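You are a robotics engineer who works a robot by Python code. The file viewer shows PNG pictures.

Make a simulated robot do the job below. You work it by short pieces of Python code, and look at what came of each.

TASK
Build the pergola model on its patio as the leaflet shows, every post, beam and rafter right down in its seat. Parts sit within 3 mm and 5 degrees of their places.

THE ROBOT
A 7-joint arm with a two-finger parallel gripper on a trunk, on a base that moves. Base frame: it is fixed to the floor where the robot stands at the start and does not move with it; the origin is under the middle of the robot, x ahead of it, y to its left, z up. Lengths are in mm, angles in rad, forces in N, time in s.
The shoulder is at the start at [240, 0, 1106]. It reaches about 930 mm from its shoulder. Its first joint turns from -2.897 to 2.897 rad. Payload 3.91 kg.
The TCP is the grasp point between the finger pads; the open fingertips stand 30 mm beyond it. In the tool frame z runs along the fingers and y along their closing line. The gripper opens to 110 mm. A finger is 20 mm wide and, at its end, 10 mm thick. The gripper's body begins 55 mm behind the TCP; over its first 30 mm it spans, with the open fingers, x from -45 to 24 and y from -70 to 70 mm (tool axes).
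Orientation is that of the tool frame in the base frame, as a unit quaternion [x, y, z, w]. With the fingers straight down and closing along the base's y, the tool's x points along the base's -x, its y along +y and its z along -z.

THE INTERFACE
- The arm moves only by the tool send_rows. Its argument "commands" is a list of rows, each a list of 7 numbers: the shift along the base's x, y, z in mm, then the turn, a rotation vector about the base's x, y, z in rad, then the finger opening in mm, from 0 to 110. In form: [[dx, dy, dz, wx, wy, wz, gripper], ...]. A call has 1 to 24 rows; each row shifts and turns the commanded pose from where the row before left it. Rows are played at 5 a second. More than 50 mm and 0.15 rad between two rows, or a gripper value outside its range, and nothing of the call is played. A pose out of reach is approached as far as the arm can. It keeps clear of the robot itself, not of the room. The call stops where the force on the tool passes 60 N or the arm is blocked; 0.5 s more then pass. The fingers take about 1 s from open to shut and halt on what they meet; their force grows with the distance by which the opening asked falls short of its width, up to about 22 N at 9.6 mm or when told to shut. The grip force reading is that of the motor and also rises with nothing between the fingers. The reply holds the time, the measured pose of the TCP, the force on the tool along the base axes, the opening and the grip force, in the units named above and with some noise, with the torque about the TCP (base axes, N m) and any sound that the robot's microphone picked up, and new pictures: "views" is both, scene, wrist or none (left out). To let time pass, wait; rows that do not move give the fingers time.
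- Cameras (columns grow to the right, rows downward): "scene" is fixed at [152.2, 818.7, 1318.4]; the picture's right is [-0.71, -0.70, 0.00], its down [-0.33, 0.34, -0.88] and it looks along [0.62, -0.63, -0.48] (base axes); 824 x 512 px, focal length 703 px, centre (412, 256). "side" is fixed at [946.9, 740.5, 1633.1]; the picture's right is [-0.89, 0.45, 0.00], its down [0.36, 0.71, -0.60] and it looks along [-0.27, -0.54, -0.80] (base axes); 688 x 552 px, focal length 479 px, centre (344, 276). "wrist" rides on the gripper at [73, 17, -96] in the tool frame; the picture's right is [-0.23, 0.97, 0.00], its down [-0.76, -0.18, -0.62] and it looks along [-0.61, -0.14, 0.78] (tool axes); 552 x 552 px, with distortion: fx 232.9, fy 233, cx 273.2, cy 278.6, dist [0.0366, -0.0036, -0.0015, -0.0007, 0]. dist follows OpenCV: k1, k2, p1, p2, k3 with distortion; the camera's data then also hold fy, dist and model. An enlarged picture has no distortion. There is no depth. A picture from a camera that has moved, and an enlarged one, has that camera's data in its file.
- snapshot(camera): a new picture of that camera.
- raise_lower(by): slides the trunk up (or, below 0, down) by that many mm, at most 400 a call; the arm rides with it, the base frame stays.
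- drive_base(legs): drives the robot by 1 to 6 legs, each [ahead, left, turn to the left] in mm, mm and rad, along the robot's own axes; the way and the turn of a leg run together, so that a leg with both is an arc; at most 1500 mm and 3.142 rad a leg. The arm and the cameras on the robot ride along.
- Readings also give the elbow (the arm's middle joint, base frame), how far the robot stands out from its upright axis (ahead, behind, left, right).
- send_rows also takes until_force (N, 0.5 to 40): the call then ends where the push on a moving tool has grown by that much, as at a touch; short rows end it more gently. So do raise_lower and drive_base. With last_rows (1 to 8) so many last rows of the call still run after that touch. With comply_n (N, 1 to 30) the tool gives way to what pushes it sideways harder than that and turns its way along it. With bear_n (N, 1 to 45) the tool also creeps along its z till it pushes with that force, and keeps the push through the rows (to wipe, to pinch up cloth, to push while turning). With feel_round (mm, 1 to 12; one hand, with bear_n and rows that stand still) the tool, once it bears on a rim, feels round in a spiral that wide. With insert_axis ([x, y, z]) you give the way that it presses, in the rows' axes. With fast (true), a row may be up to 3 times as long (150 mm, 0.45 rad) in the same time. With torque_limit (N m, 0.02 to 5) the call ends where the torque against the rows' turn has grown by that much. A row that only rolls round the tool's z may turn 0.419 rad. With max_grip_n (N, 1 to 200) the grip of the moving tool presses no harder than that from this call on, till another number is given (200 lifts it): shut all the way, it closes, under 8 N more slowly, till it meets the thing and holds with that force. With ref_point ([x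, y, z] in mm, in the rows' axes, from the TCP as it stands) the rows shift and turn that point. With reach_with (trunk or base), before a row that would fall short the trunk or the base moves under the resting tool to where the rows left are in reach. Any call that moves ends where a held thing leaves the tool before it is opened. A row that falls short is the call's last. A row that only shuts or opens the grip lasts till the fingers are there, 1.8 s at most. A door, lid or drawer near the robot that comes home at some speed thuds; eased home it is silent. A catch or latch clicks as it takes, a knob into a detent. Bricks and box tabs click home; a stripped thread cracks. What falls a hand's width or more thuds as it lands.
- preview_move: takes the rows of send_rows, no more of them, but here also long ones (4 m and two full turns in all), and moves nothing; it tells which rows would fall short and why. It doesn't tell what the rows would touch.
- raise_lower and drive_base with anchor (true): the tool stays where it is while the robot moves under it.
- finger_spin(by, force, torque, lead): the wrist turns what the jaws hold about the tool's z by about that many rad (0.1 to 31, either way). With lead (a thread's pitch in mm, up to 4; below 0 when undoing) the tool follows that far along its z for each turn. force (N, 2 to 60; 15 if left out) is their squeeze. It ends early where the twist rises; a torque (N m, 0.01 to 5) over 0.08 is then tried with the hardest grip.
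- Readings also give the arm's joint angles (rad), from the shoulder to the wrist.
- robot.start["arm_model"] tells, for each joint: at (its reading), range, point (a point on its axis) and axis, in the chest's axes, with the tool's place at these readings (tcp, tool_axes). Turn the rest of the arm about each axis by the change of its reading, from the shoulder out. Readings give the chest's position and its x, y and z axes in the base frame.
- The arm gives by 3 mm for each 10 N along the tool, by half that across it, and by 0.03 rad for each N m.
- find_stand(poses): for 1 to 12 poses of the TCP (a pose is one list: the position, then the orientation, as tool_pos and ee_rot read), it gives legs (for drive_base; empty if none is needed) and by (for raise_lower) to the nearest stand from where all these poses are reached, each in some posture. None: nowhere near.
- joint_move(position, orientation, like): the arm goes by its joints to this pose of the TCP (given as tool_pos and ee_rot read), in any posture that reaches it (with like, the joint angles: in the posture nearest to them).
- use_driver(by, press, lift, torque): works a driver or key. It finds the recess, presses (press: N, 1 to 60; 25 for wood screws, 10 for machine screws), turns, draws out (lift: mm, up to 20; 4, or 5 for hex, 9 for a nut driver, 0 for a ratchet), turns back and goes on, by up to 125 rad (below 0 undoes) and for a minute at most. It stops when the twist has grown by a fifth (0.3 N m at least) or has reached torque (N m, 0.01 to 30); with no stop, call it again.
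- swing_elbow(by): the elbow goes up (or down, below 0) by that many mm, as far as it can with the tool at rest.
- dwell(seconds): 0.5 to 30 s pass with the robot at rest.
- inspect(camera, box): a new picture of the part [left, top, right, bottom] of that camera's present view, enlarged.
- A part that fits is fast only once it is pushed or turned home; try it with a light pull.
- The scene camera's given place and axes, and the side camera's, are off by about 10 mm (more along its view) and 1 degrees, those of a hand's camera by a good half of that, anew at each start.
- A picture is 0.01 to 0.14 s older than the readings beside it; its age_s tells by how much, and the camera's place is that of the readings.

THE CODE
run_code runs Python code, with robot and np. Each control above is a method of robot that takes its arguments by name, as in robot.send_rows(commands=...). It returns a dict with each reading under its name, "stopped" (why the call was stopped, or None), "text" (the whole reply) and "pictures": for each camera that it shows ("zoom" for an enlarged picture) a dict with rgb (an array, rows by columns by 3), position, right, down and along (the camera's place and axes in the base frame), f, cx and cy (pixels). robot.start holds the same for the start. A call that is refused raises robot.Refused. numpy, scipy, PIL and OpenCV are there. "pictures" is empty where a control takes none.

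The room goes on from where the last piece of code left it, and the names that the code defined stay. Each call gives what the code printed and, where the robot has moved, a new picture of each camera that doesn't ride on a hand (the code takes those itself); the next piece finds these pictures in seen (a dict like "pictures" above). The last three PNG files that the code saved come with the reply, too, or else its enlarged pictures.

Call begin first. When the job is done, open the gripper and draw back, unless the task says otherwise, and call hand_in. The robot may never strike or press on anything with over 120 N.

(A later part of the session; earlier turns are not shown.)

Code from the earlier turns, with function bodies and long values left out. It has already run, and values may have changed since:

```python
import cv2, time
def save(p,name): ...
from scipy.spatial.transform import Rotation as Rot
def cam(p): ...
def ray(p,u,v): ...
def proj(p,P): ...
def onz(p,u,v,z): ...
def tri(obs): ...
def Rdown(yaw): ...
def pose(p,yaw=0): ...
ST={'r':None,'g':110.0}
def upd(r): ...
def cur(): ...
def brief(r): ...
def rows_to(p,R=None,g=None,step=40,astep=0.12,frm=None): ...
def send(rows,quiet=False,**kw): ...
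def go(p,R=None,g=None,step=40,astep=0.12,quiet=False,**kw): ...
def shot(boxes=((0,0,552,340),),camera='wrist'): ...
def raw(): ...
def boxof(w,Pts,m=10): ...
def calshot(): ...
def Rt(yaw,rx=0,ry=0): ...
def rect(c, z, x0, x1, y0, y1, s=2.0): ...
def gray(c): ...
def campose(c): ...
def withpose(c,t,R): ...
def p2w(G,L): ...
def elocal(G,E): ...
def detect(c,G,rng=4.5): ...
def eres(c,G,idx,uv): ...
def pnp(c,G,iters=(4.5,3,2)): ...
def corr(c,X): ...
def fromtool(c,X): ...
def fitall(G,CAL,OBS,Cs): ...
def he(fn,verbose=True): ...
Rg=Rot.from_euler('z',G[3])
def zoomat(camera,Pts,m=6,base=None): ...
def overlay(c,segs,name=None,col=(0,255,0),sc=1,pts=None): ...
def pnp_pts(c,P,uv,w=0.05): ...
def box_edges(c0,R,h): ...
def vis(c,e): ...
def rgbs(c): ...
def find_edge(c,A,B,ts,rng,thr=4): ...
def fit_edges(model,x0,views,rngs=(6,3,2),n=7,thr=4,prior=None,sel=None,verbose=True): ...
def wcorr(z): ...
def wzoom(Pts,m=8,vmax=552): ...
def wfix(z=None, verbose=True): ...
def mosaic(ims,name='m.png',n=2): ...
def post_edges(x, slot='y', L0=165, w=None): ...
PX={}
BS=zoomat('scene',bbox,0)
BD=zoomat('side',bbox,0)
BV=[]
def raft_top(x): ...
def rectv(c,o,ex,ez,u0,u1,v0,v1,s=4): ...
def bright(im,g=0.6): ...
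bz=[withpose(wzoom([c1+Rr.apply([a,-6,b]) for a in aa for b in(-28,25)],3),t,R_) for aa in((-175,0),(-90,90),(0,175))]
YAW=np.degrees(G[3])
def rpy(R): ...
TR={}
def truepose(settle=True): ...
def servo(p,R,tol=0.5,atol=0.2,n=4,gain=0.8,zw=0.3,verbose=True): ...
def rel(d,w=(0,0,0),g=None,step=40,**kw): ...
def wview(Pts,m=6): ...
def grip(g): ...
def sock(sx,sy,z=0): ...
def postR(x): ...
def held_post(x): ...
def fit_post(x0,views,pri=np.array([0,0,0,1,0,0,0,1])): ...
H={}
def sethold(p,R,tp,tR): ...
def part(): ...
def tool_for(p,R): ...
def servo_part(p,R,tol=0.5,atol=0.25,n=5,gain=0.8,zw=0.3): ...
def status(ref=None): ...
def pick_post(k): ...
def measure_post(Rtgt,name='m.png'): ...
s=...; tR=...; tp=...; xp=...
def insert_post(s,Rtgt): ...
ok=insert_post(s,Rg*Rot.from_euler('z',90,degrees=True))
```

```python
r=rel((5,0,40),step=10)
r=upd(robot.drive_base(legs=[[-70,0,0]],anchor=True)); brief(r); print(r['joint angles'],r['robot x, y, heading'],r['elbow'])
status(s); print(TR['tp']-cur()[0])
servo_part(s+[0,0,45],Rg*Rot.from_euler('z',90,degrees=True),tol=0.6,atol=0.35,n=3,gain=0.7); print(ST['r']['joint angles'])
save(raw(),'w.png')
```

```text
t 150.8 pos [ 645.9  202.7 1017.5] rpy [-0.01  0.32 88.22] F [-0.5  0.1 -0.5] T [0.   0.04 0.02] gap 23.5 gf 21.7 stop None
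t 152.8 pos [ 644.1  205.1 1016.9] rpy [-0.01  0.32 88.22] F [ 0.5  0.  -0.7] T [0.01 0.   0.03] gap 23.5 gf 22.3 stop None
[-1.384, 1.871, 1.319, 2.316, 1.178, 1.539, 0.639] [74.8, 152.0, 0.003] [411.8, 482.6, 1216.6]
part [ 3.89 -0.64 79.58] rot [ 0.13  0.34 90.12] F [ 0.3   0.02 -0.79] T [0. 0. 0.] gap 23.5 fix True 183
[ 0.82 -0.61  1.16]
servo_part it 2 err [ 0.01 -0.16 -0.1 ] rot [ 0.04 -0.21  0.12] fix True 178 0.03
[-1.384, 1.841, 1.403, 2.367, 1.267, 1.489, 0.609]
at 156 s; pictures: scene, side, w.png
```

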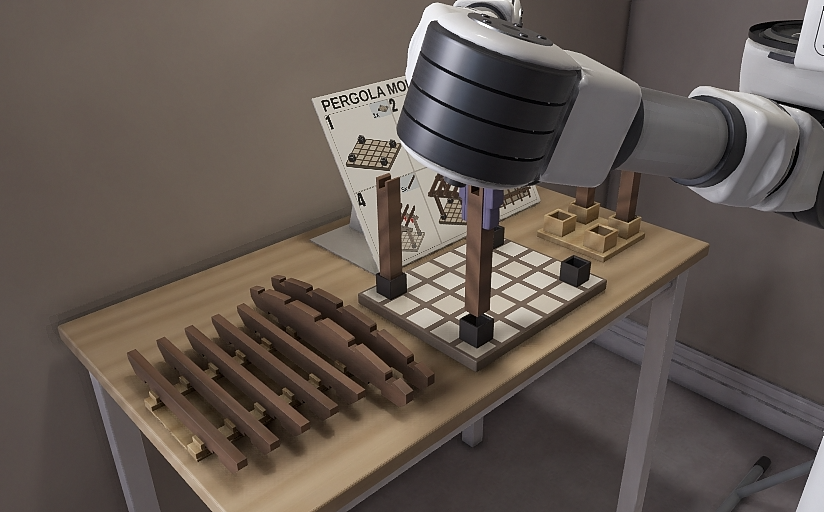

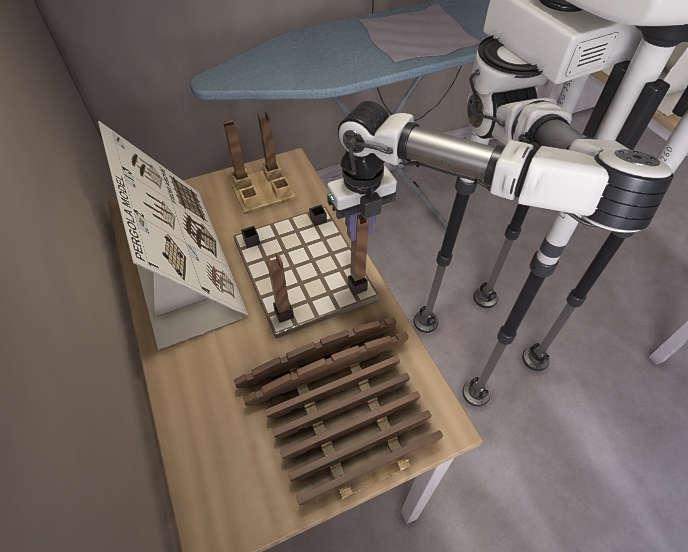

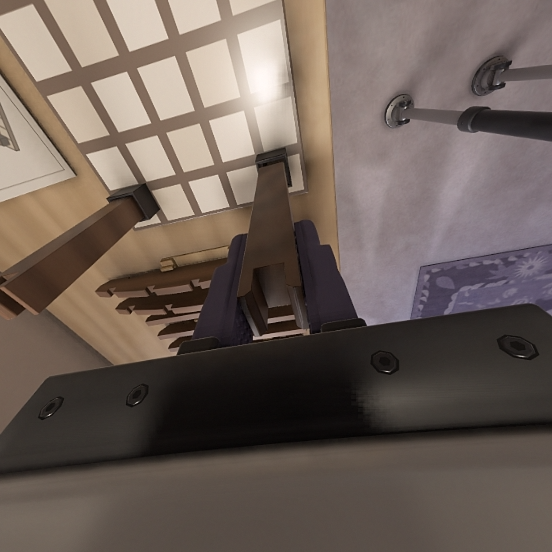

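```python
def insert_post(s,Rtgt):
    e=servo_part(s+[0,0,36],Rtgt,tol=0.6,atol=0.35,n=5,gain=0.7)
    if np.linalg.norm(e[:2])>1.4: return False
    r=rel((0,0,-12),step=2,until_force=4); status(s)
    if r['stopped']: return False
    r=rel((0,0,-18),step=3,until_force=6); status(s)
    if r['stopped']: return False
    r=rel((0,0,-12),step=1,until_force=6); status(s)
    return part()[0][2]-s[2]<1.2
xp,tp,tR=measure_post(None); sethold(xp[:3],postR(xp),tp,tR)
ok=insert_post(s,Rg*Rot.from_euler('z',90,degrees=True)); print(ok)
save(zoomat('scene',[s+[a,b,z] for a in(-20,20) for b in(-25,25) for z in(0,70)]),'m.png')
```

```text
fit [640.35 203.37 824.46  87.96   0.03  -0.26  23.75 186.  ] n 124 med 0.2
shift vs expected [ 0.15  0.01 -0.06] foot in tool [  0.57   0.87 158.76]
servo_part it 5 err [-0.29 -0.92 -0.18] rot [-0.02  0.1  -0.11] fix True 178 0.03
t 163.6 pos [640.6 202.9 962.1] rpy [ 0.24 -0.08 87.89] F [-0.4  1.4 -1. ] T [0.2  0.18 0.  ] gap 23.5 gf 22.3 stop None
part [ 0.1  -0.44 24.16] rot [ 0.23 -0.2  89.83] F [-1.19  1.23 -0.91] T [ 0.15  0.1  -0.01] gap 23.5 fix True 170
t 165.7 pos [642.  202.9 944.3] rpy [ 0.16  0.17 87.73] F [-2.1  0.7  0.3] T [ 0.07  0.28 -0.06] gap 23.5 gf 21.8 stop None
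part [ 0.15 -0.62  5.57] rot [ 0.3   0.11 89.83] F [-1.95  0.02  0.5 ] T [0.03 0.28 0.  ] gap 23.5 fix True 165
t 168.6 pos [640.6 203.2 937.1] rpy [-0.17  0.16 87.73] F [-0.9  0.1  0.2] T [0.06 0.08 0.01] gap 23.5 gf 21.9 stop stopped in row 10: the force on the tool changed by as much as was asked; the commanded pose now lies on the row's line, as far along as the tool got
part [ 0.12 -0.61  0.09] rot [ 0.24  0.13 89.82] F [-1.18  0.56  0.55] T [ 0.06  0.2  -0.02] gap 23.5 fix True 163
True
at 169 s; pictures: scene, side, m.png
```

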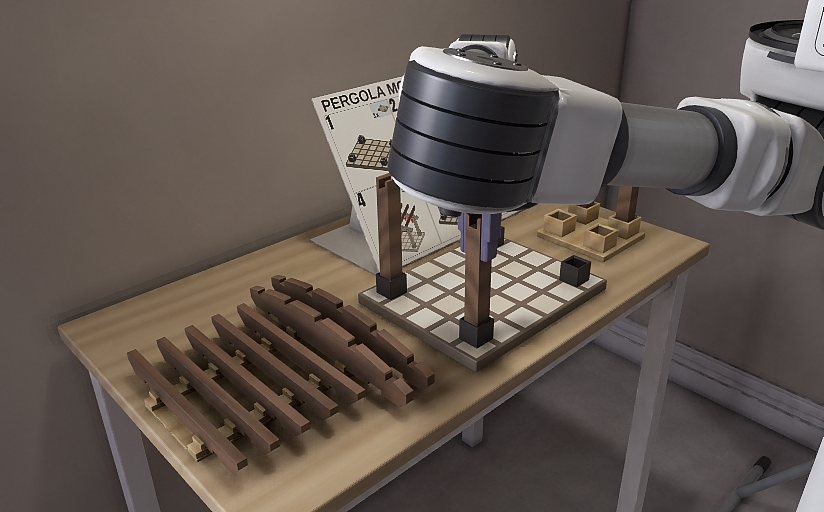

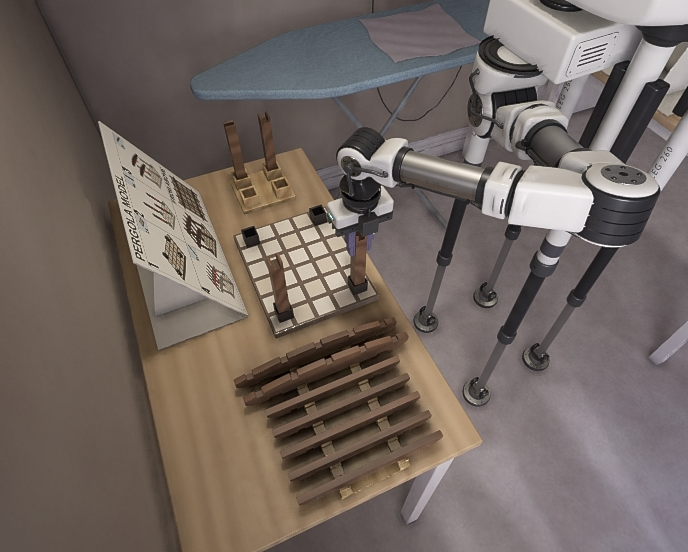

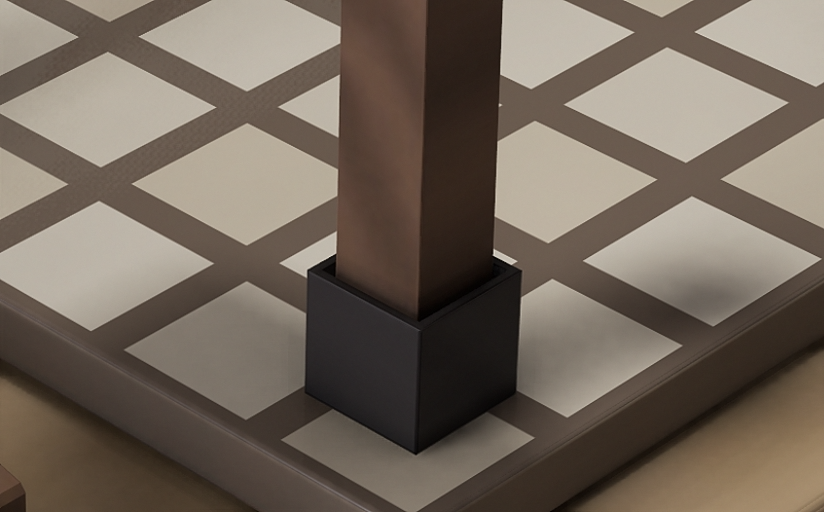

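```python
grip(44); r=rel((0,0,95),step=20,until_force=6)
assert not r['stopped']
ok=pick_post('C'); print(ok,ST['r']['joint angles'],ST['r']['elbow'])
if ok:
    s=sock(1,-1); go((770,-130,1012),Rt(YAW+30)); tp,tR=servo((s[0],s[1],995),Rt(YAW+90),tol=1,atol=.4,n=2); print(ST['r']['joint angles'],ST['r']['elbow'])
    xp,tp,tR=measure_post(None)
```

```text
t 170.3 pos [641.1 203.4 938.7] rpy [ 0.24  0.25 87.73] F [-0.2  0.5  0. ] T [-0.03  0.03  0.02] gap 43.5 gf 0.0 stop None
t 174.5 pos [ 641.9  202.9 1032.7] rpy [ 0.24  0.25 87.73] F [ 0.4 -0.3 -0.4] T [0.   0.05 0.03] gap 43.5 gf 0.2 stop None
servo it 2 err [0.   0.29 0.08] rot [ 0.16 -0.02  0.06] fix True 64
t 183.6 pos [ 751.5 -236.7  928.2] rpy [ 0.23  0.   -2.06] F [-0.5  0.2 -0.7] T [-0.03 -0.01  0.03] gap 43.5 gf 0.0 stop None
servo it 3 err [ 1.17  1.61 -0.41] rot [-0.54 -0.02  0.05] fix False 17
t 188.0 pos [ 753.9 -235.5  929.5] rpy [-0.57 -0.01 -2.06] F [ 0.3 -0.6  0.8] T [ 0.03 -0.01  0.01] gap 25.5 gf 0.1 stop None
t 189.2 pos [ 753.9 -235.5  929.5] rpy [-0.57 -0.01 -2.06] F [0.3 0.  1.1] T [-0.02  0.01 -0.01] gap 23.7 gf 21.9 stop None
H [  1.23  -0.17 158.13] [0.27, -0.04, -0.25]
t 193.3 pos [ 751.9 -235.8 1010.6] rpy [-0.57 -0.01 -2.06] F [-1.   0.  -1.3] T [0.01 0.03 0.  ] gap 23.7 gf 22.4 stop None
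True [0.007, 1.799, 1.545, 1.407, 1.349, 1.623, 1.754] [666.5, 117.7, 1188.0]
t 194.8 pos [ 769.5 -129.2 1012.2] rpy [ 0.17 -0.28 27.41] F [ 0.5 -0.5 -0.9] T [-0.02  0.    0.02] gap 23.7 gf 22.1 stop None
servo it 2 err [ 0.07 -0.66 -0.29] rot [ 0.04 -0.25 -0.16] fix True 199
[-0.515, 1.906, 1.614, 1.707, 1.246, 1.484, 0.442] [629.9, 289.6, 1222.7]
fit [801.76 -28.14 836.34  87.35  -0.01  -0.09  23.8  186.  ] n 119 med 0.31
shift vs expected [-0.78  1.12 -0.23] foot in tool [  0.14   0.65 158.36]
at 200 s; pictures: scene, side, m.png
```

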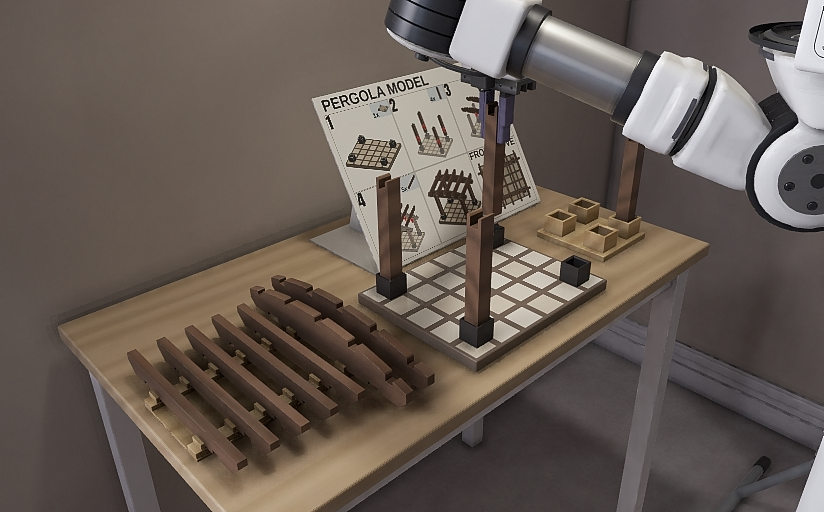

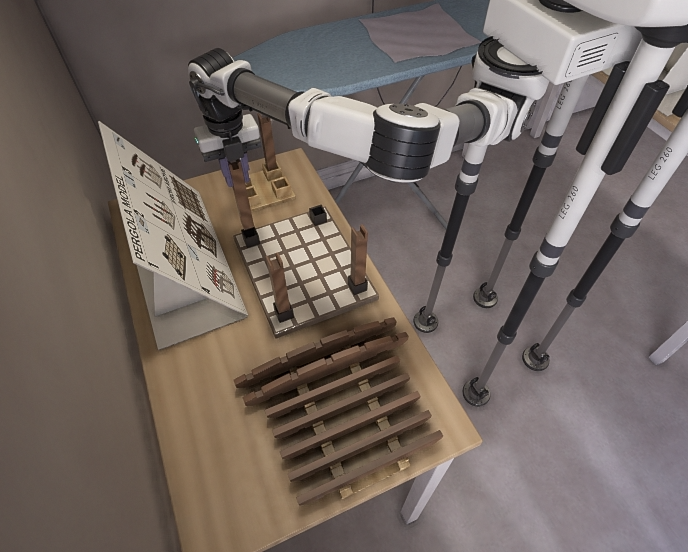

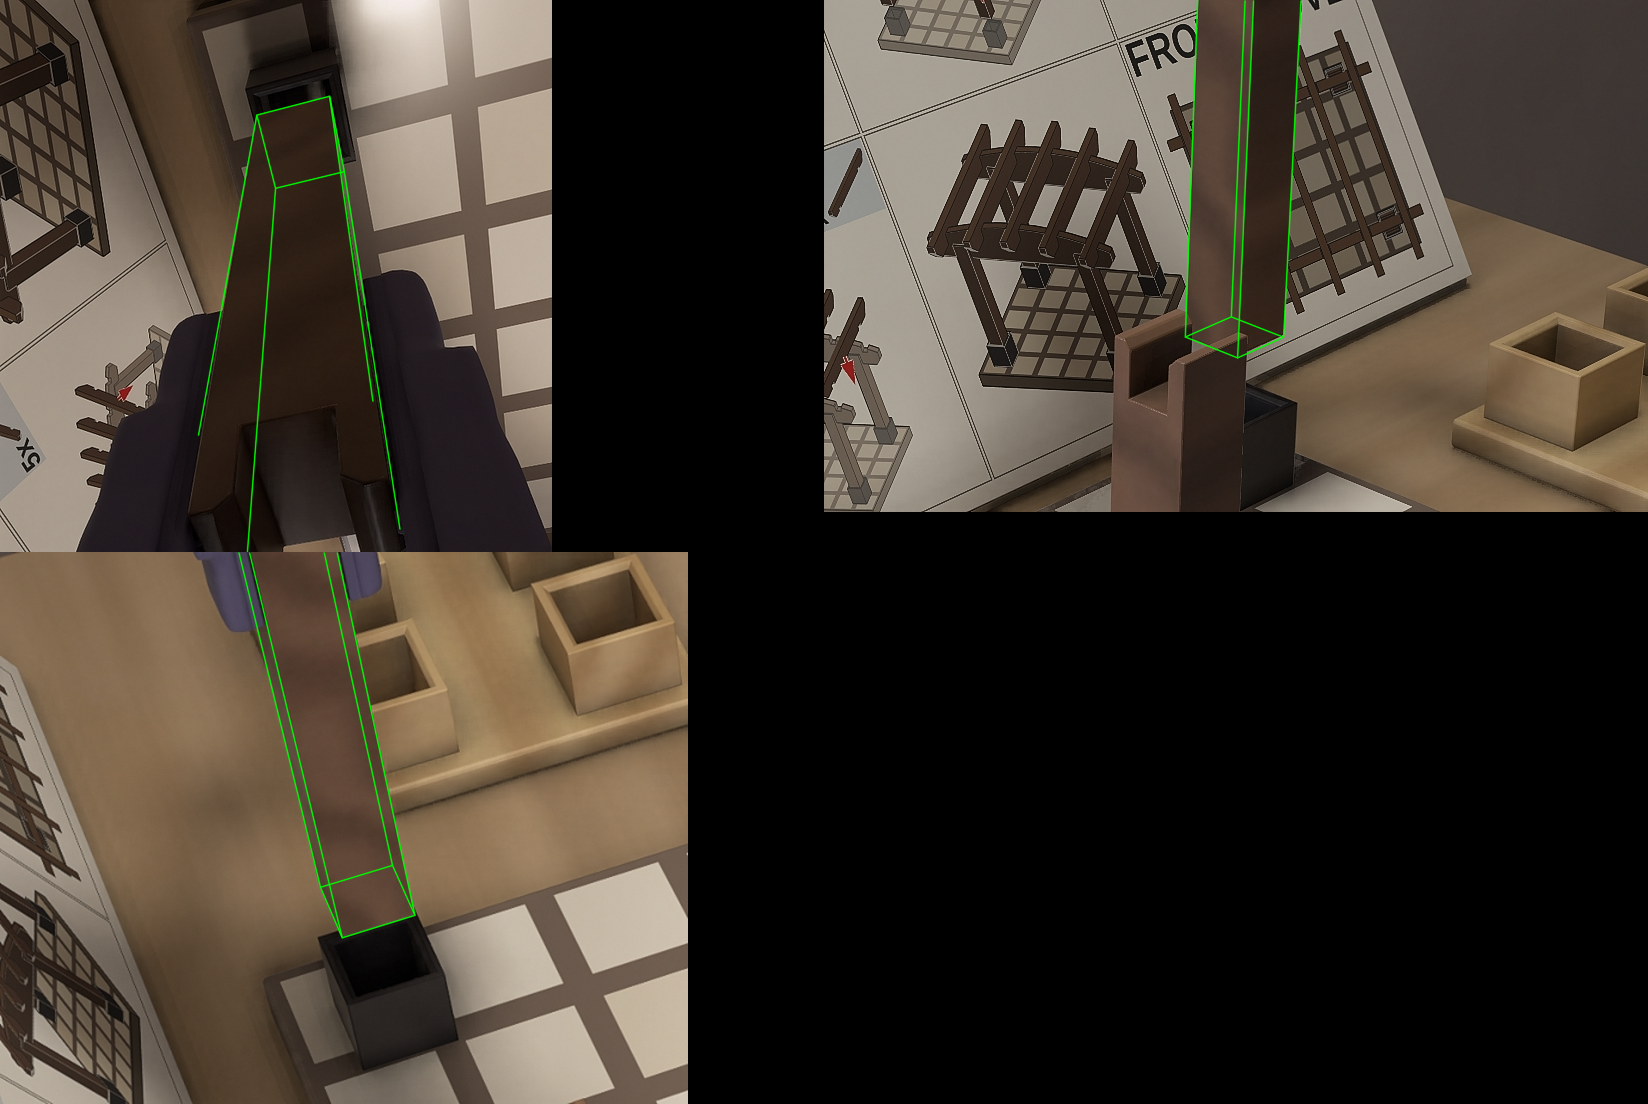

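```python
sethold(xp[:3],postR(xp),tp,tR)
ok=insert_post(s,Rg*Rot.from_euler('z',90,degrees=True)); print(ok,ST['r']['elbow'])
if ok:
    grip(44); r=rel((0,0,95),step=20,until_force=6)
    assert not r['stopped']
    ok=pick_post('D'); print(ok,ST['r']['joint angles'],ST['r']['elbow'])
    if ok:
        s=sock(-1,-1); go((s[0],s[1],1010),Rt(YAW)); tp,tR=servo((s[0],s[1],995),Rt(YAW),tol=1,atol=.4,n=2); print(ST['r']['joint angles'],ST['r']['elbow'])
        xp,tp,tR=measure_post(None)
```

```text
servo_part it 2 err [ 0.07 -0.52  0.14] rot [-0.   -0.08  0.1 ] fix True 195 0.046
t 203.9 pos [801.7 -28.9 961.9] rpy [ 0.   -0.16 88.06] F [-0.9  0.2 -0.5] T [ 0.01  0.04 -0.02] gap 23.7 gf 21.9 stop None
part [ 0.31 -0.32 23.92] rot [ 0.13 -0.14 90.07] F [-0.42  0.28 -1.04] T [0.06 0.03 0.01] gap 23.7 fix True 195
t 206.0 pos [802.  -28.3 943.6] rpy [ 0.   -0.16 88.06] F [-0.2  0.5 -0.2] T [ 0.01 -0.01  0.  ] gap 23.7 gf 22.2 stop None
part [ 0.37 -0.29  5.87] rot [ 0.12 -0.11 90.08] F [-0.78  0.22 -0.49] T [0.02 0.03 0.  ] gap 23.7 fix True 197
t 209.1 pos [801.6 -28.3 938.6] rpy [-0.08 -0.08 88.06] F [-0.2  0.1  1.3] T [ 0.03 -0.03  0.01] gap 23.7 gf 21.8 stop stopped in row 10: the force on the tool changed by as much as was asked; the commanded pose now lies on the row's line, as far along as the tool got
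part [ 0.38 -0.3  -0.11] rot [ 0.03 -0.08 90.08] F [-0.09 -0.2   0.44] T [-0.02 -0.05 -0.01] gap 23.7 fix True 193
True [637.9, 289.3, 1190.0]
t 210.7 pos [801.6 -28.3 938.6] rpy [-0.08 -0.08 88.06] F [-0.3 -0.3 -0.3] T [-0.01  0.02  0.02] gap 43.6 gf 0.0 stop None
t 215.0 pos [ 802.6  -28.2 1030.4] rpy [-0.08 -0.08 88.06] F [ 0.3 -0.5 -0.2] T [-0.01  0.01  0.03] gap 43.6 gf 0.0 stop None
servo it 2 err [-0.27 -0.06 -0.11] rot [ 0.21 -0.11 -0.  ] fix True 113
t 223.9 pos [ 669.3 -230.3  928.4] rpy [ 0.35 -0.11 -1.95] F [-0.3  0.   0.1] T [0.01 0.   0.02] gap 43.6 gf 0.1 stop None
servo it 2 err [ 0.08 -0.09 -0.01] rot [-0.12 -0.2  -0.  ] fix True 58
t 227.9 pos [ 669.5 -232.5  930.7] rpy [-0.11 -0.23 -2.18] F [-0.3  0.2 -0.9] T [-0.02 -0.01  0.02] gap 25.7 gf 0.1 stop None
t 229.1 pos [ 669.5 -232.4  930.8] rpy [ 0.01 -0.34 -1.95] F [-0.3 -0.2  0.4] T [ 0.03 -0.05  0.04] gap 23.8 gf 21.8 stop None
H [  0.65   0.24 158.41] [-0.03, -0.11, -0.02]
t 233.3 pos [ 668.7 -233.9 1010.5] rpy [-0.11 -0.23 -2.18] F [ 0.3 -1.  -1.2] T [-0.02 -0.01  0.  ] gap 23.8 gf 22.4 stop None
True [-0.026, 1.791, 1.485, 1.676, 1.346, 1.628, 1.511] [666.1, 130.0, 1186.7]
t 235.0 pos [ 631.3  -21.9 1007.8] rpy [ 0.12 -0.11 -2.06] F [-0.4 -0.1 -0.2] T [ 0.01 -0.03 -0.01] gap 23.8 gf 22.3 stop None
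servo it 1 err [ 0.05 -0.39  0.42] rot [-0.01 -0.11  0.16] fix True 232
[-0.648, 1.737, 1.361, 2.251, 1.311, 1.628, 1.548] [619.6, 337.3, 1171.0]
fit [631.09 -20.03 837.13  -2.     0.18   0.08  23.74 186.  ] n 133 med 0.19
shift vs expected [-0.07  0.85  0.11] foot in tool [  0.75   1.09 158.3 ]
at 237 s; pictures: scene, side, m.png
```

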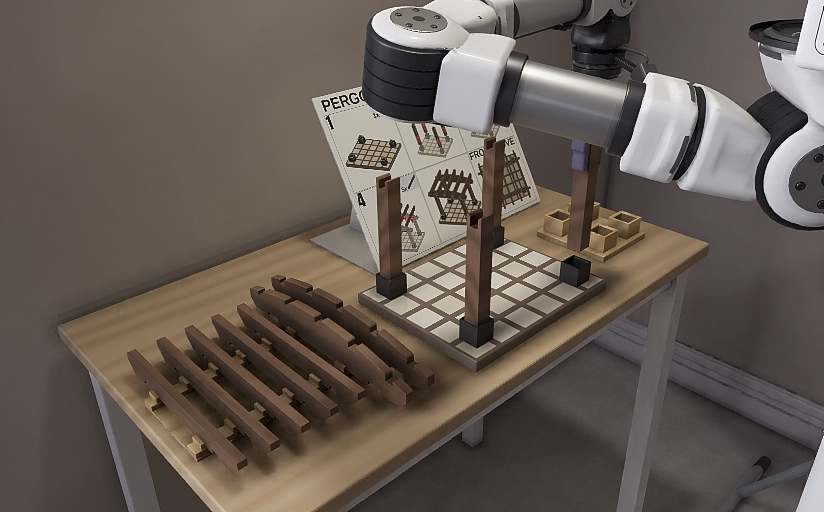

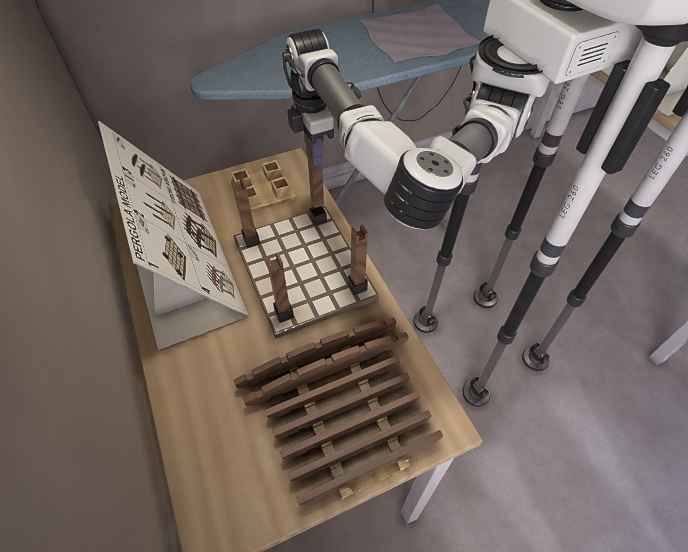

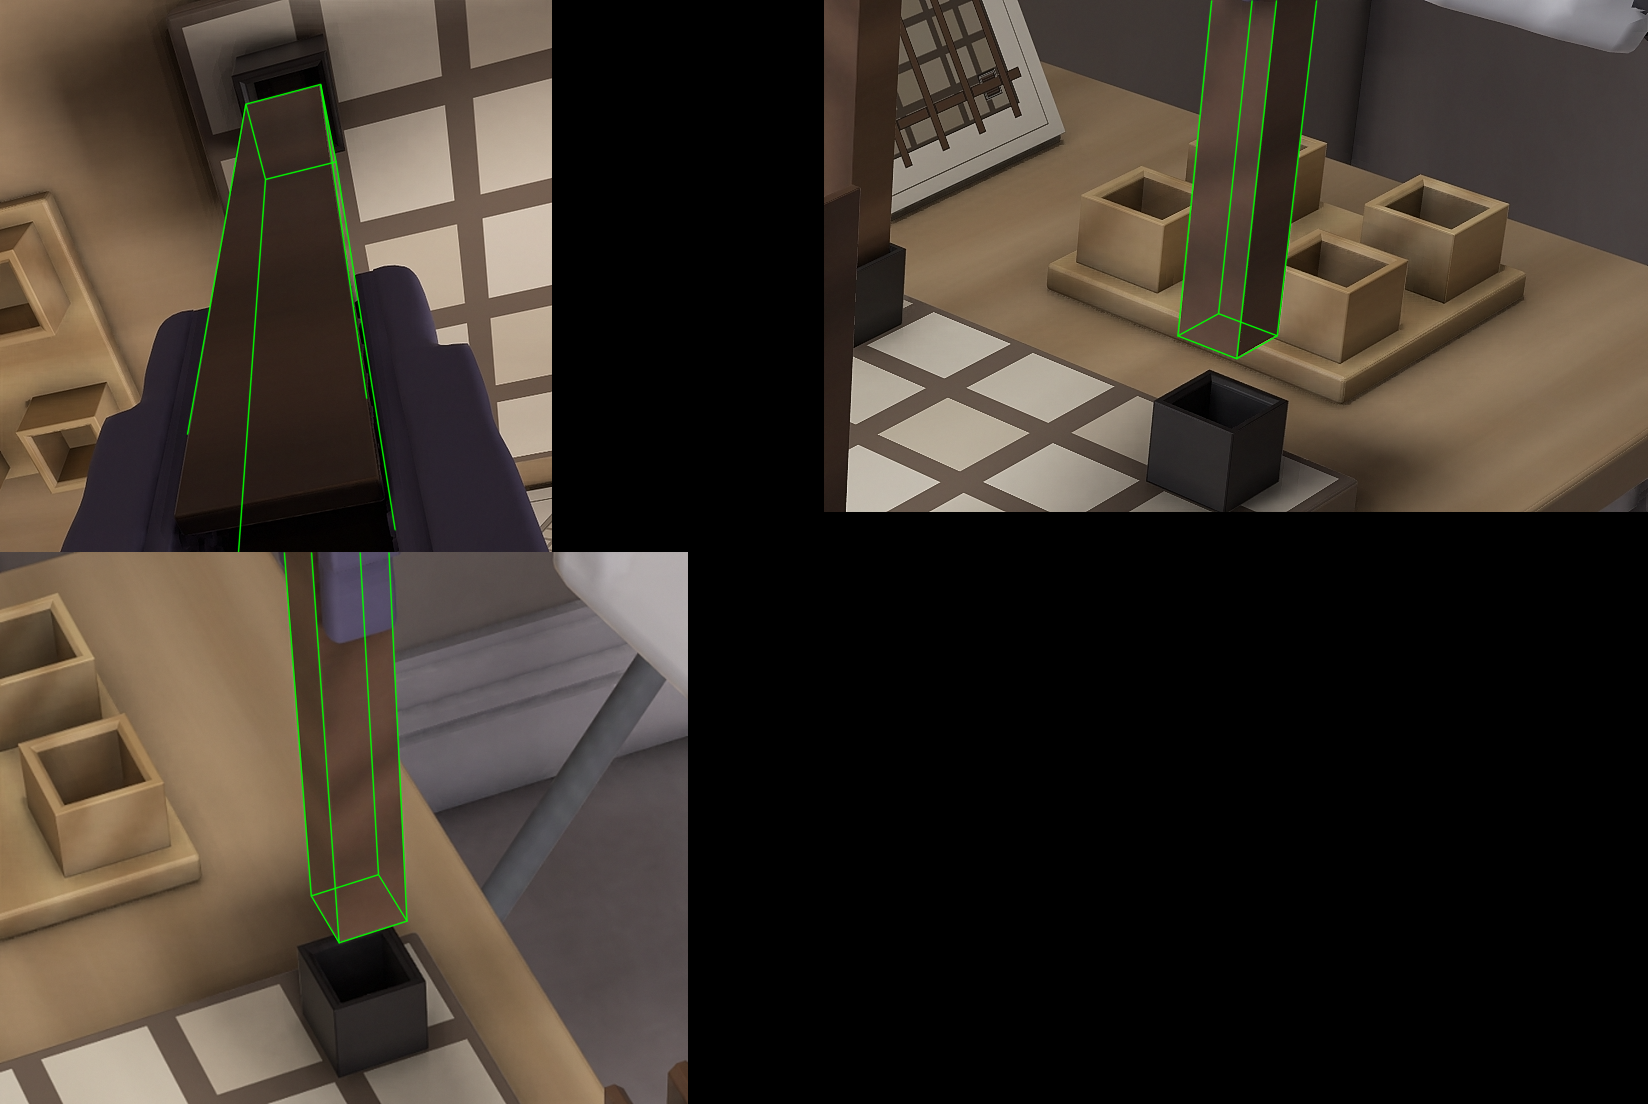

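```python
sethold(xp[:3],postR(xp),tp,tR)
ok=insert_post(s,Rg); print(ok,ST['r']['elbow'])
if ok:
    grip(44); r=rel((0,0,110),step=20,until_force=6)
    assert not r['stopped']
    go((700,0,1100),Rt(45),g=110); go((720,-20,1100),Rt(90)); 
    def look_posts():
        truepose(); out={}
        for sx in(-1,1):
            for sy in(-1,1):
                s_=sock(sx,sy); pb=[s_+[a,b,z] for a in(-16,16) for b in(-16,16) for z in(110,192)]
                uv=proj(TR['c'] if False else withpose(raw(),TR['t'],TR['R']),pb)
                vs=[zoomat('scene',pb),zoomat('side',pb)]
                if uv.min()>0 and uv.max()<552 and uv[:,1].max()<330: vs.append(wview(pb))
                out[sx,sy]=vs
        return out
    LPV=look_posts()
    mosaic([cv2.resize(overlay(c,[e[:2] for e in post_edges(np.r_[sock(*k,186),YAW,23.8,0,0],'y',150)]),None,fx=.6,fy=.6,interpolation=cv2.INTER_AREA) for k in LPV for c in LPV[k][:2]],n=4)
    print({k:len(v) for k,v in LPV.items()})
```

```text
servo_part it 2 err [-0.09  0.51  0.75] rot [ 0.18  0.08 -0.24] fix True 226 0.043
t 241.3 pos [632.9 -21.6 961.3] rpy [ 0.    0.   -2.64] F [-0.6 -1.2 -0.3] T [-0.09  0.05 -0.01] gap 23.8 gf 21.4 stop None
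part [ 0.33  0.65 24.18] rot [ 0.12  0.13 -0.25] F [-0.02  0.03 -1.16] T [-0.04 -0.01  0.03] gap 23.8 fix True 225
t 243.4 pos [633.1 -22.4 942.6] rpy [ 0.01 -0.23 -2.52] F [ 0.5 -0.4 -0.7] T [ 0.07  0.06 -0.01] gap 23.8 gf 22.0 stop None
part [ 0.39 -0.01  6.05] rot [ 0.03 -0.   -0.18] F [ 0.18  0.48 -0.18] T [0.04 0.02 0.03] gap 23.8 fix True 221
t 246.4 pos [632.7 -21.9 937.6] rpy [-0.11 -0.12 -2.52] F [1.3 0.5 0.2] T [ 0.09 -0.07  0.01] gap 23.8 gf 21.4 stop stopped in row 10: the force on the tool changed by as much as was asked; the commanded pose now lies on the row's line, as far along as the tool got
part [-0.01 -0.02  0.18] rot [-0.07  0.09 -0.12] F [0.79 0.49 0.41] T [ 0.07 -0.07 -0.02] gap 23.8 fix True 219
True [621.0, 339.1, 1142.9]
t 248.1 pos [632.3 -21.9 938.4] rpy [-0.23 -0.12 -2.52] F [-0.4  0.1  0.3] T [-0.02  0.   -0.01] gap 43.9 gf 0.1 stop None
t 252.9 pos [ 631.7  -20.9 1046.8] rpy [-0.23 -0.01 -2.52] F [ 0.   0.1 -0.4] T [ 0.   -0.02  0.02] gap 43.9 gf 0.0 stop None
t 254.8 pos [ 702.8    0.4 1101.6] rpy [-0.04 -0.11 45.03] F [-0.7 -0.1  0.2] T [-0.03  0.01  0.01] gap 109.5 gf 0.0 stop None
t 256.6 pos [ 721.2  -21.8 1098.8] rpy [ 0.24 -0.08 90.24] F [-1.1  0.  -0.1] T [0.01 0.01 0.02] gap 109.5 gf 0.0 stop None
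{(-1, -1): 3, (-1, 1): 2, (1, -1): 3, (1, 1): 2}
at 257 s; pictures: scene, side, m.png
```

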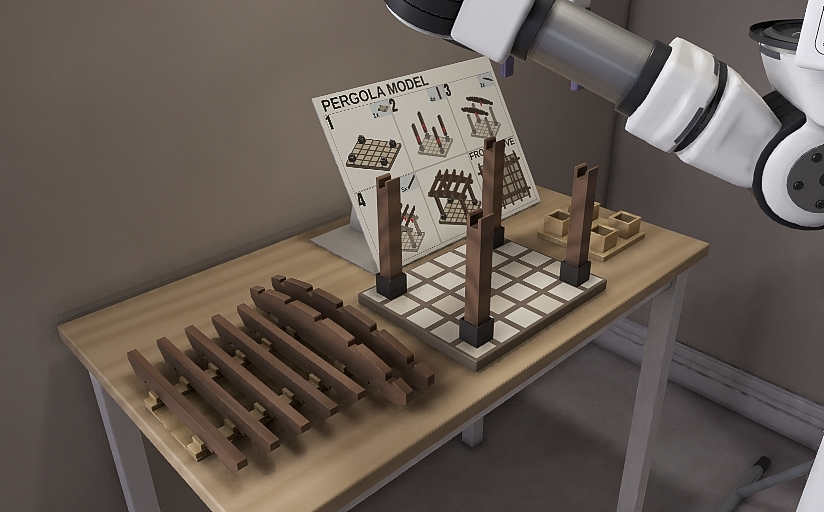

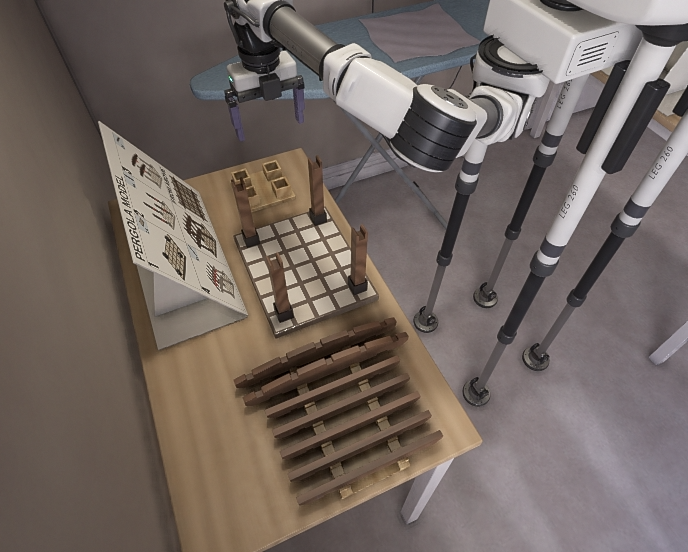

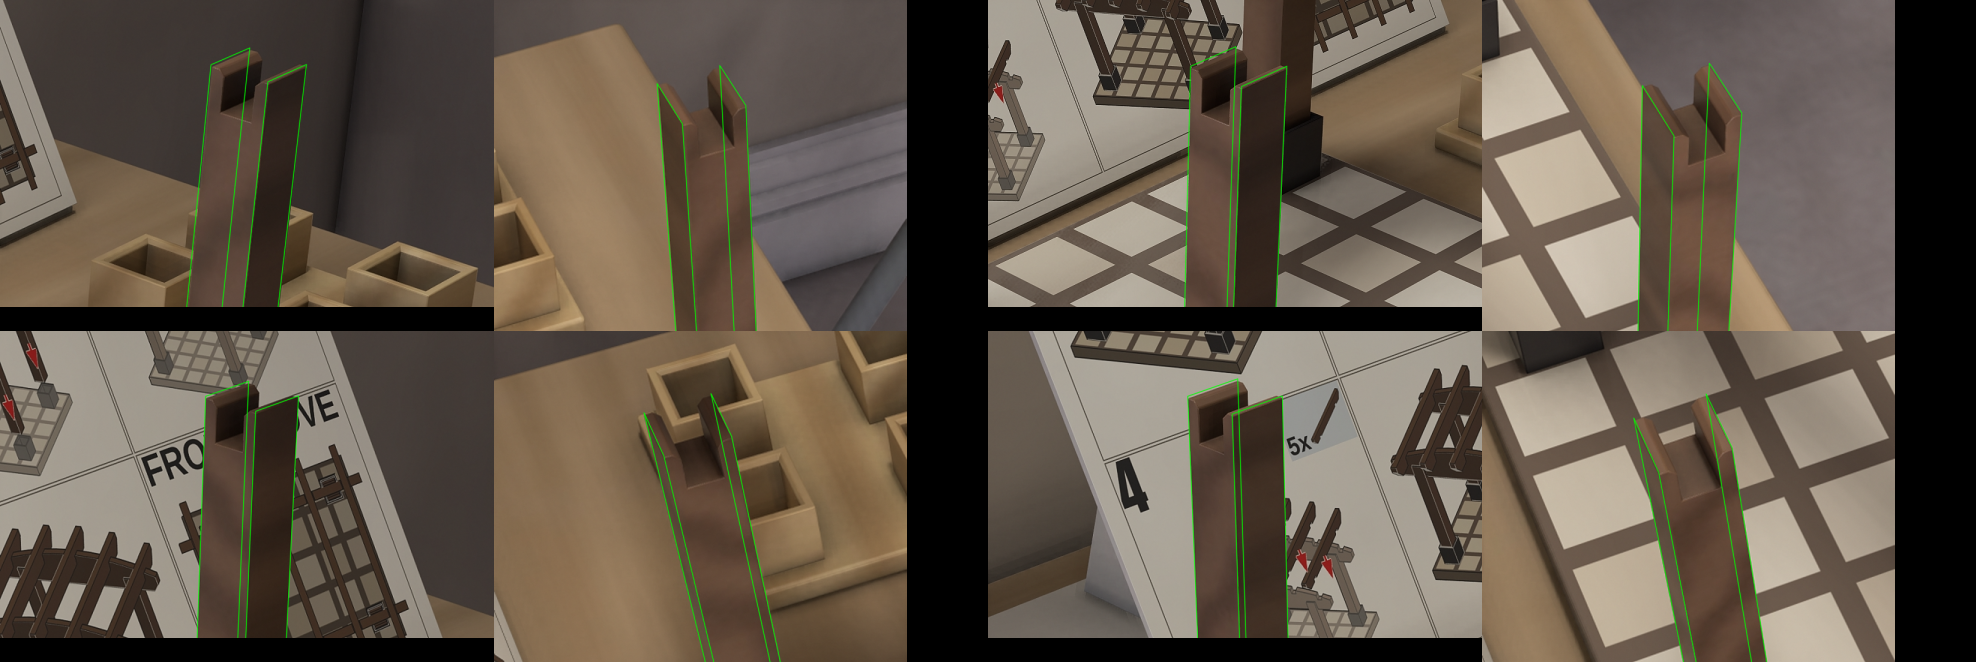

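```python
TOP={}
for k,vs in LPV.items():
    x=fit_edges(lambda x:post_edges(x,'y',75),np.r_[sock(*k,185.5),YAW,23.8,0,0],vs,rngs=(5,3),prior=np.array([0,0,0,1,2,3,3]),verbose=False)
    TOP[k]=x; print(k,Rg.inv().apply(x[:3]-sock(*k)),x[3:])
x=TOP[-1,1]; o=x[:3]+Rg.apply([0,11.9,0]); a=rectv(LPV[-1,1][0],o,Rg.apply([1,0,0]),[0,0,1],-20,20,-30,10,s=12)
x=TOP[-1,-1]; o=x[:3]+Rg.apply([0,-11.9,0]); b=rectv(LPV[-1,-1][2],o,Rg.apply([1,0,0]),[0,0,1],-20,20,-30,10,s=12)
mosaic([bright(a),bright(b)],'a.png')
# beam profile
NU=np.array([-139.9,-69.95,0,69.95,139.9]); NF=np.array([25.1,38.4,42.9,38.4,25.1])
def arch(u,h=51.5,e=25.6): return h-(h-e)*(np.abs(u)/170)**2
def beam_prof(L=170,NF=NF,h=51.5,e=25.6,sp=69.95):
    P=[(-L,e),(-L,12),(-L+12,0)]
    for c in(-112.25,112.25): P+=[(c-12.5,0),(c-12.5,6),(c+12.5,6),(c+12.5,0)]
    P+=[(L-12,0),(L,12),(L,e)]
    for i in range(4,-1,-1):
        c=(i-2)*sp
        if i<4: P+=[(c+sp/2,arch(c+sp/2,h,e))]
        P+=[(c+6.4,arch(c+6.4,h,e)),(c+6.4,NF[i]),(c-6.4,NF[i]),(c-6.4,arch(c-6.4,h,e))]
    return np.array(P)
def partR(x): return Rot.from_euler('z',x[3],degrees=True)*Rot.from_euler('xy',x[4:6],degrees=True)
def prism(P,p,R,t):
    # profile P (u,v) counter-clockwise in the part's x-z plane; returns edges with face normals
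    E=[]; n=len(P); p=np.array(p); M=R.as_matrix()
    N=[]
    for i in range(n):
        d=P[(i+1)%n]-P[i]; N.append(M@np.array([d[1],0,-d[0]])/np.linalg.norm(d))
    for i in range(n):
        a,b=P[i],P[(i+1)%n]
        for s_ in(-1,1): E.append((p+M@[a[0],s_*t/2,a[1]],p+M@[b[0],s_*t/2,b[1]],N[i],s_*M[:,1]))
        E.append((p+M@[a[0],-t/2,a[1]],p+M@[a[0],t/2,a[1]],N[i],N[i-1]))
    return E
def beam_edges(x,t=None): return prism(beam_prof(),x[:3],partR(x),x[6] if t is None else t)
BX=[]
for c0 in([784.35,312.9,771.4],[782.5,353.1,771.4]):
    x=fit_edges(beam_edges,[*c0,-2.46,0,0,12],[BS,BD,BV[1],BV[3],BV[4]]+(bz if c0[1]<330 else []),rngs=(5,3,2),n=3,prior=np.array([0,0,0,0,3,3,0])); BX.append(x)
def vsegs(c,E): return [e[:2] for e in E if vis(c,e)>0]
mosaic([overlay(c,[s_ for x in BX for s_ in vsegs(c,beam_edges(x))]) for c in(BS,BD,BV[3],bz[0])])
```

```text
(-1, -1) [ -0.43  -0.28 185.26] [-2.04 23.71  0.01 -0.09]
(-1, 1) [ -0.18  -0.15 185.14] [-2.48 23.77 -0.08 -0.01]
(1, -1) [  0.12  -0.35 185.19] [-1.75 23.75  0.07 -0.05]
(1, 1) [ -0.06  -0.04 185.15] [-1.27 23.68 -0.05 -0.12]
fit [784.1  313.09 772.66  -2.42  -0.16   0.03  11.92] n 688 med 0.41
fit [780.42 353.71 771.46  -2.4   -0.    -0.14  12.17] n 557 med 0.36
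at 257 s; pictures: a.png, m.png
```

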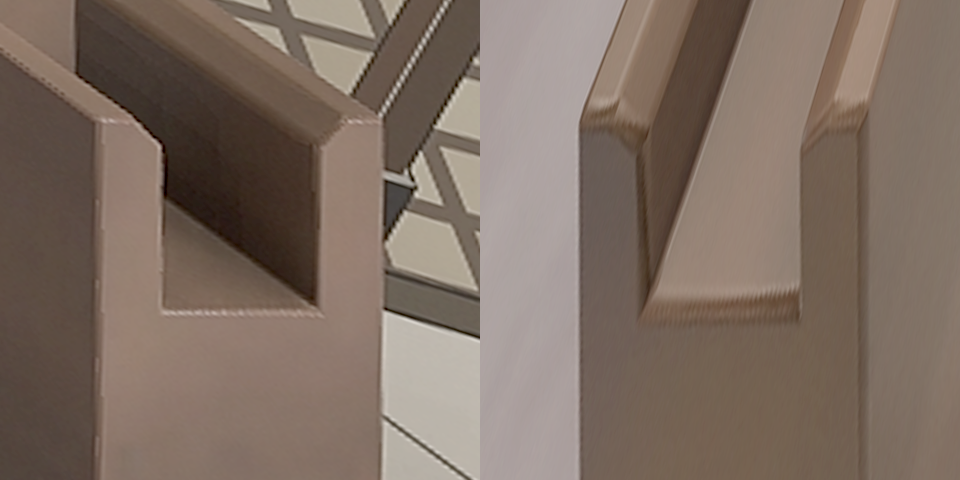

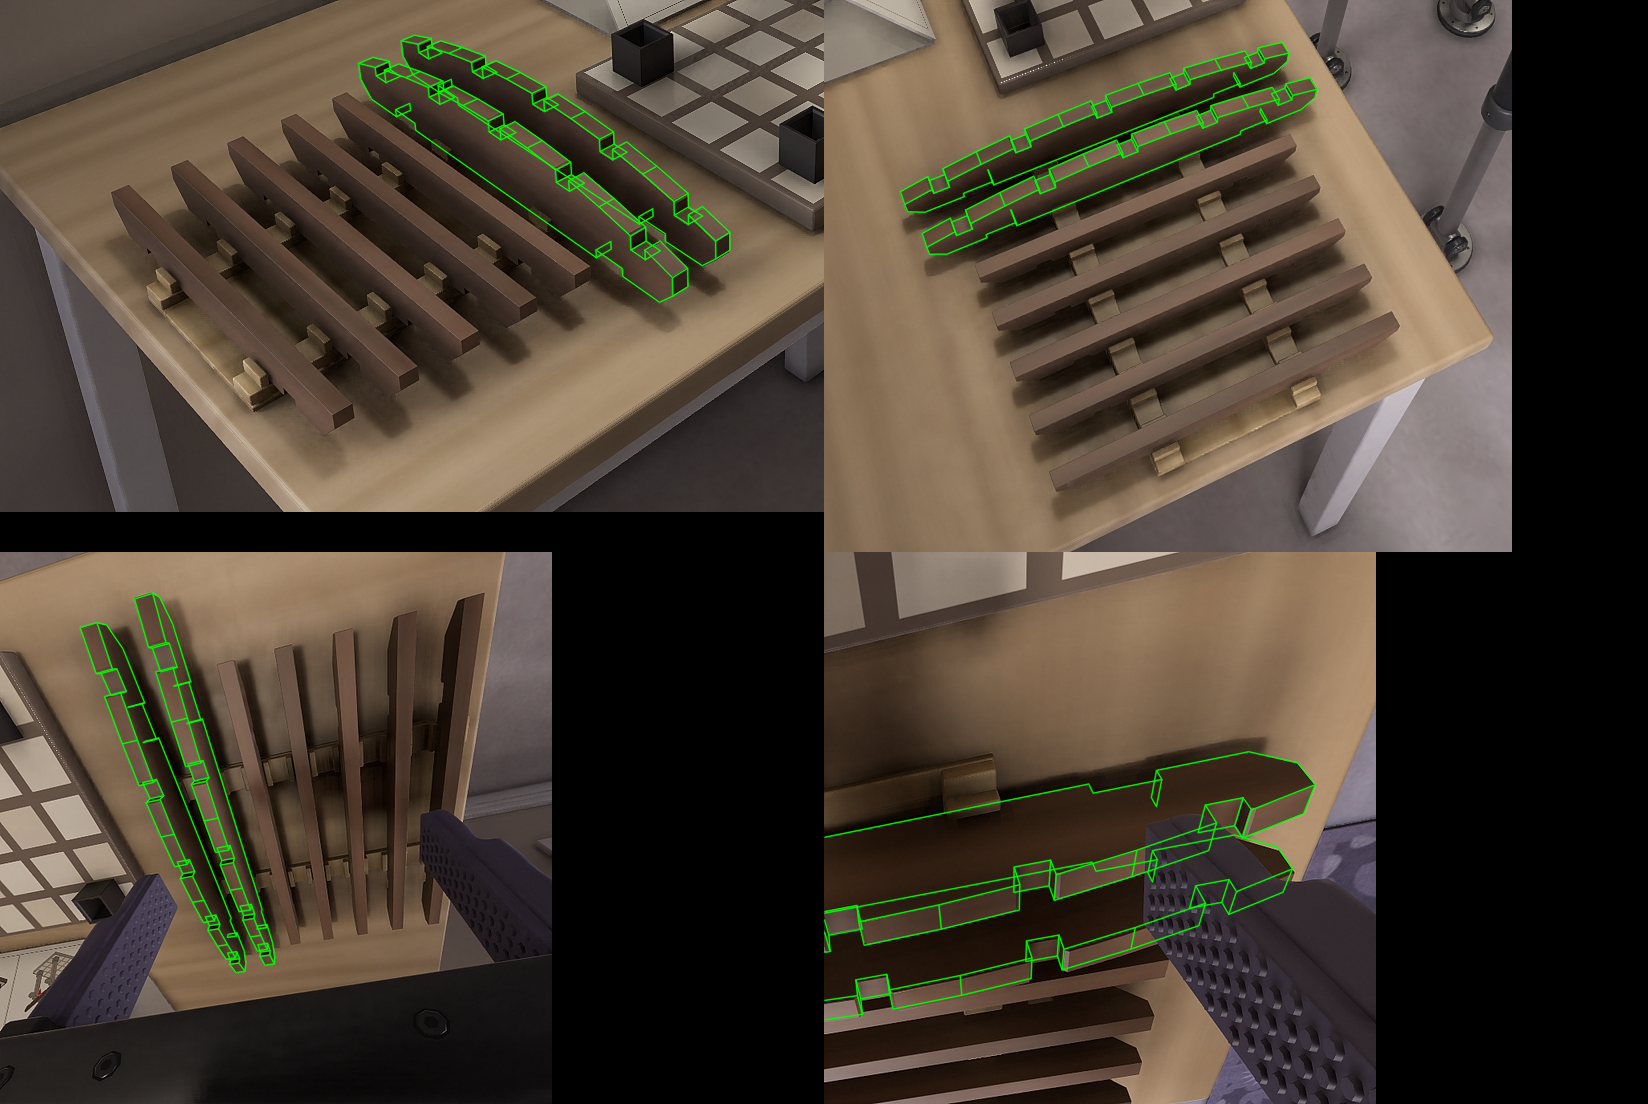

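```python
x=BX[0]; R=Rt(x[3])
for p,R_ in[((760,250,1080),Rt(40)),((x[0],x[1]-0.7,1040),R)]:
    go(p,R_,g=26); print(ST['r']['joint angles'],ST['r']['elbow'])
rows=rows_to((x[0],x[1]-0.7,880),R,step=20); print(robot.preview_move(commands=rows)['text'])
r=send(rows,until_force=6); print(r['joint angles'],r['elbow'])
tp,tR=servo((x[0],x[1]-0.7,870),R,tol=0.8,atol=.3,n=2)
w=withpose(raw(),TR['t'],TR['R']); overlay(w,[s_ for x in BX for s_ in vsegs(w,beam_edges(x))],'w.png',sc=1.6)
```

```text
t 259.2 pos [ 758.1  254.2 1081.2] rpy [-0.14  0.29 39.88] F [-0.4  0.5  0.7] T [-0.01  0.01  0.01] gap 25.8 gf 0.0 stop None
[-1.197, 1.838, 1.292, 1.852, 1.223, 1.752, 1.721] [471.9, 461.7, 1208.5]
t 261.0 pos [ 783.1  307.6 1038.5] rpy [ 0.11  0.   -2.41] F [-0.7 -0.3  0.6] T [0.02 0.   0.  ] gap 25.8 gf 0.0 stop None
[-1.225, 1.752, 1.363, 1.77, 1.353, 1.735, 2.602] [468.6, 474.1, 1175.2]
every row is in reach
t 267.8 pos [785.4 313.2 880.4] rpy [ 0.12 -0.11 -2.29] F [-0.3 -0.6 -0.5] T [-0.01  0.03 -0.03] gap 25.8 gf 0.0 stop None
[-1.244, 1.562, 1.611, 1.831, 1.593, 1.534, 2.595] [466.1, 483.7, 1100.4]
servo it 2 err [ 0.14 -0.16 -0.32] rot [-0.18  0.26  0.12] fix True 119
at 270 s; pictures: scene, side, w.png
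```

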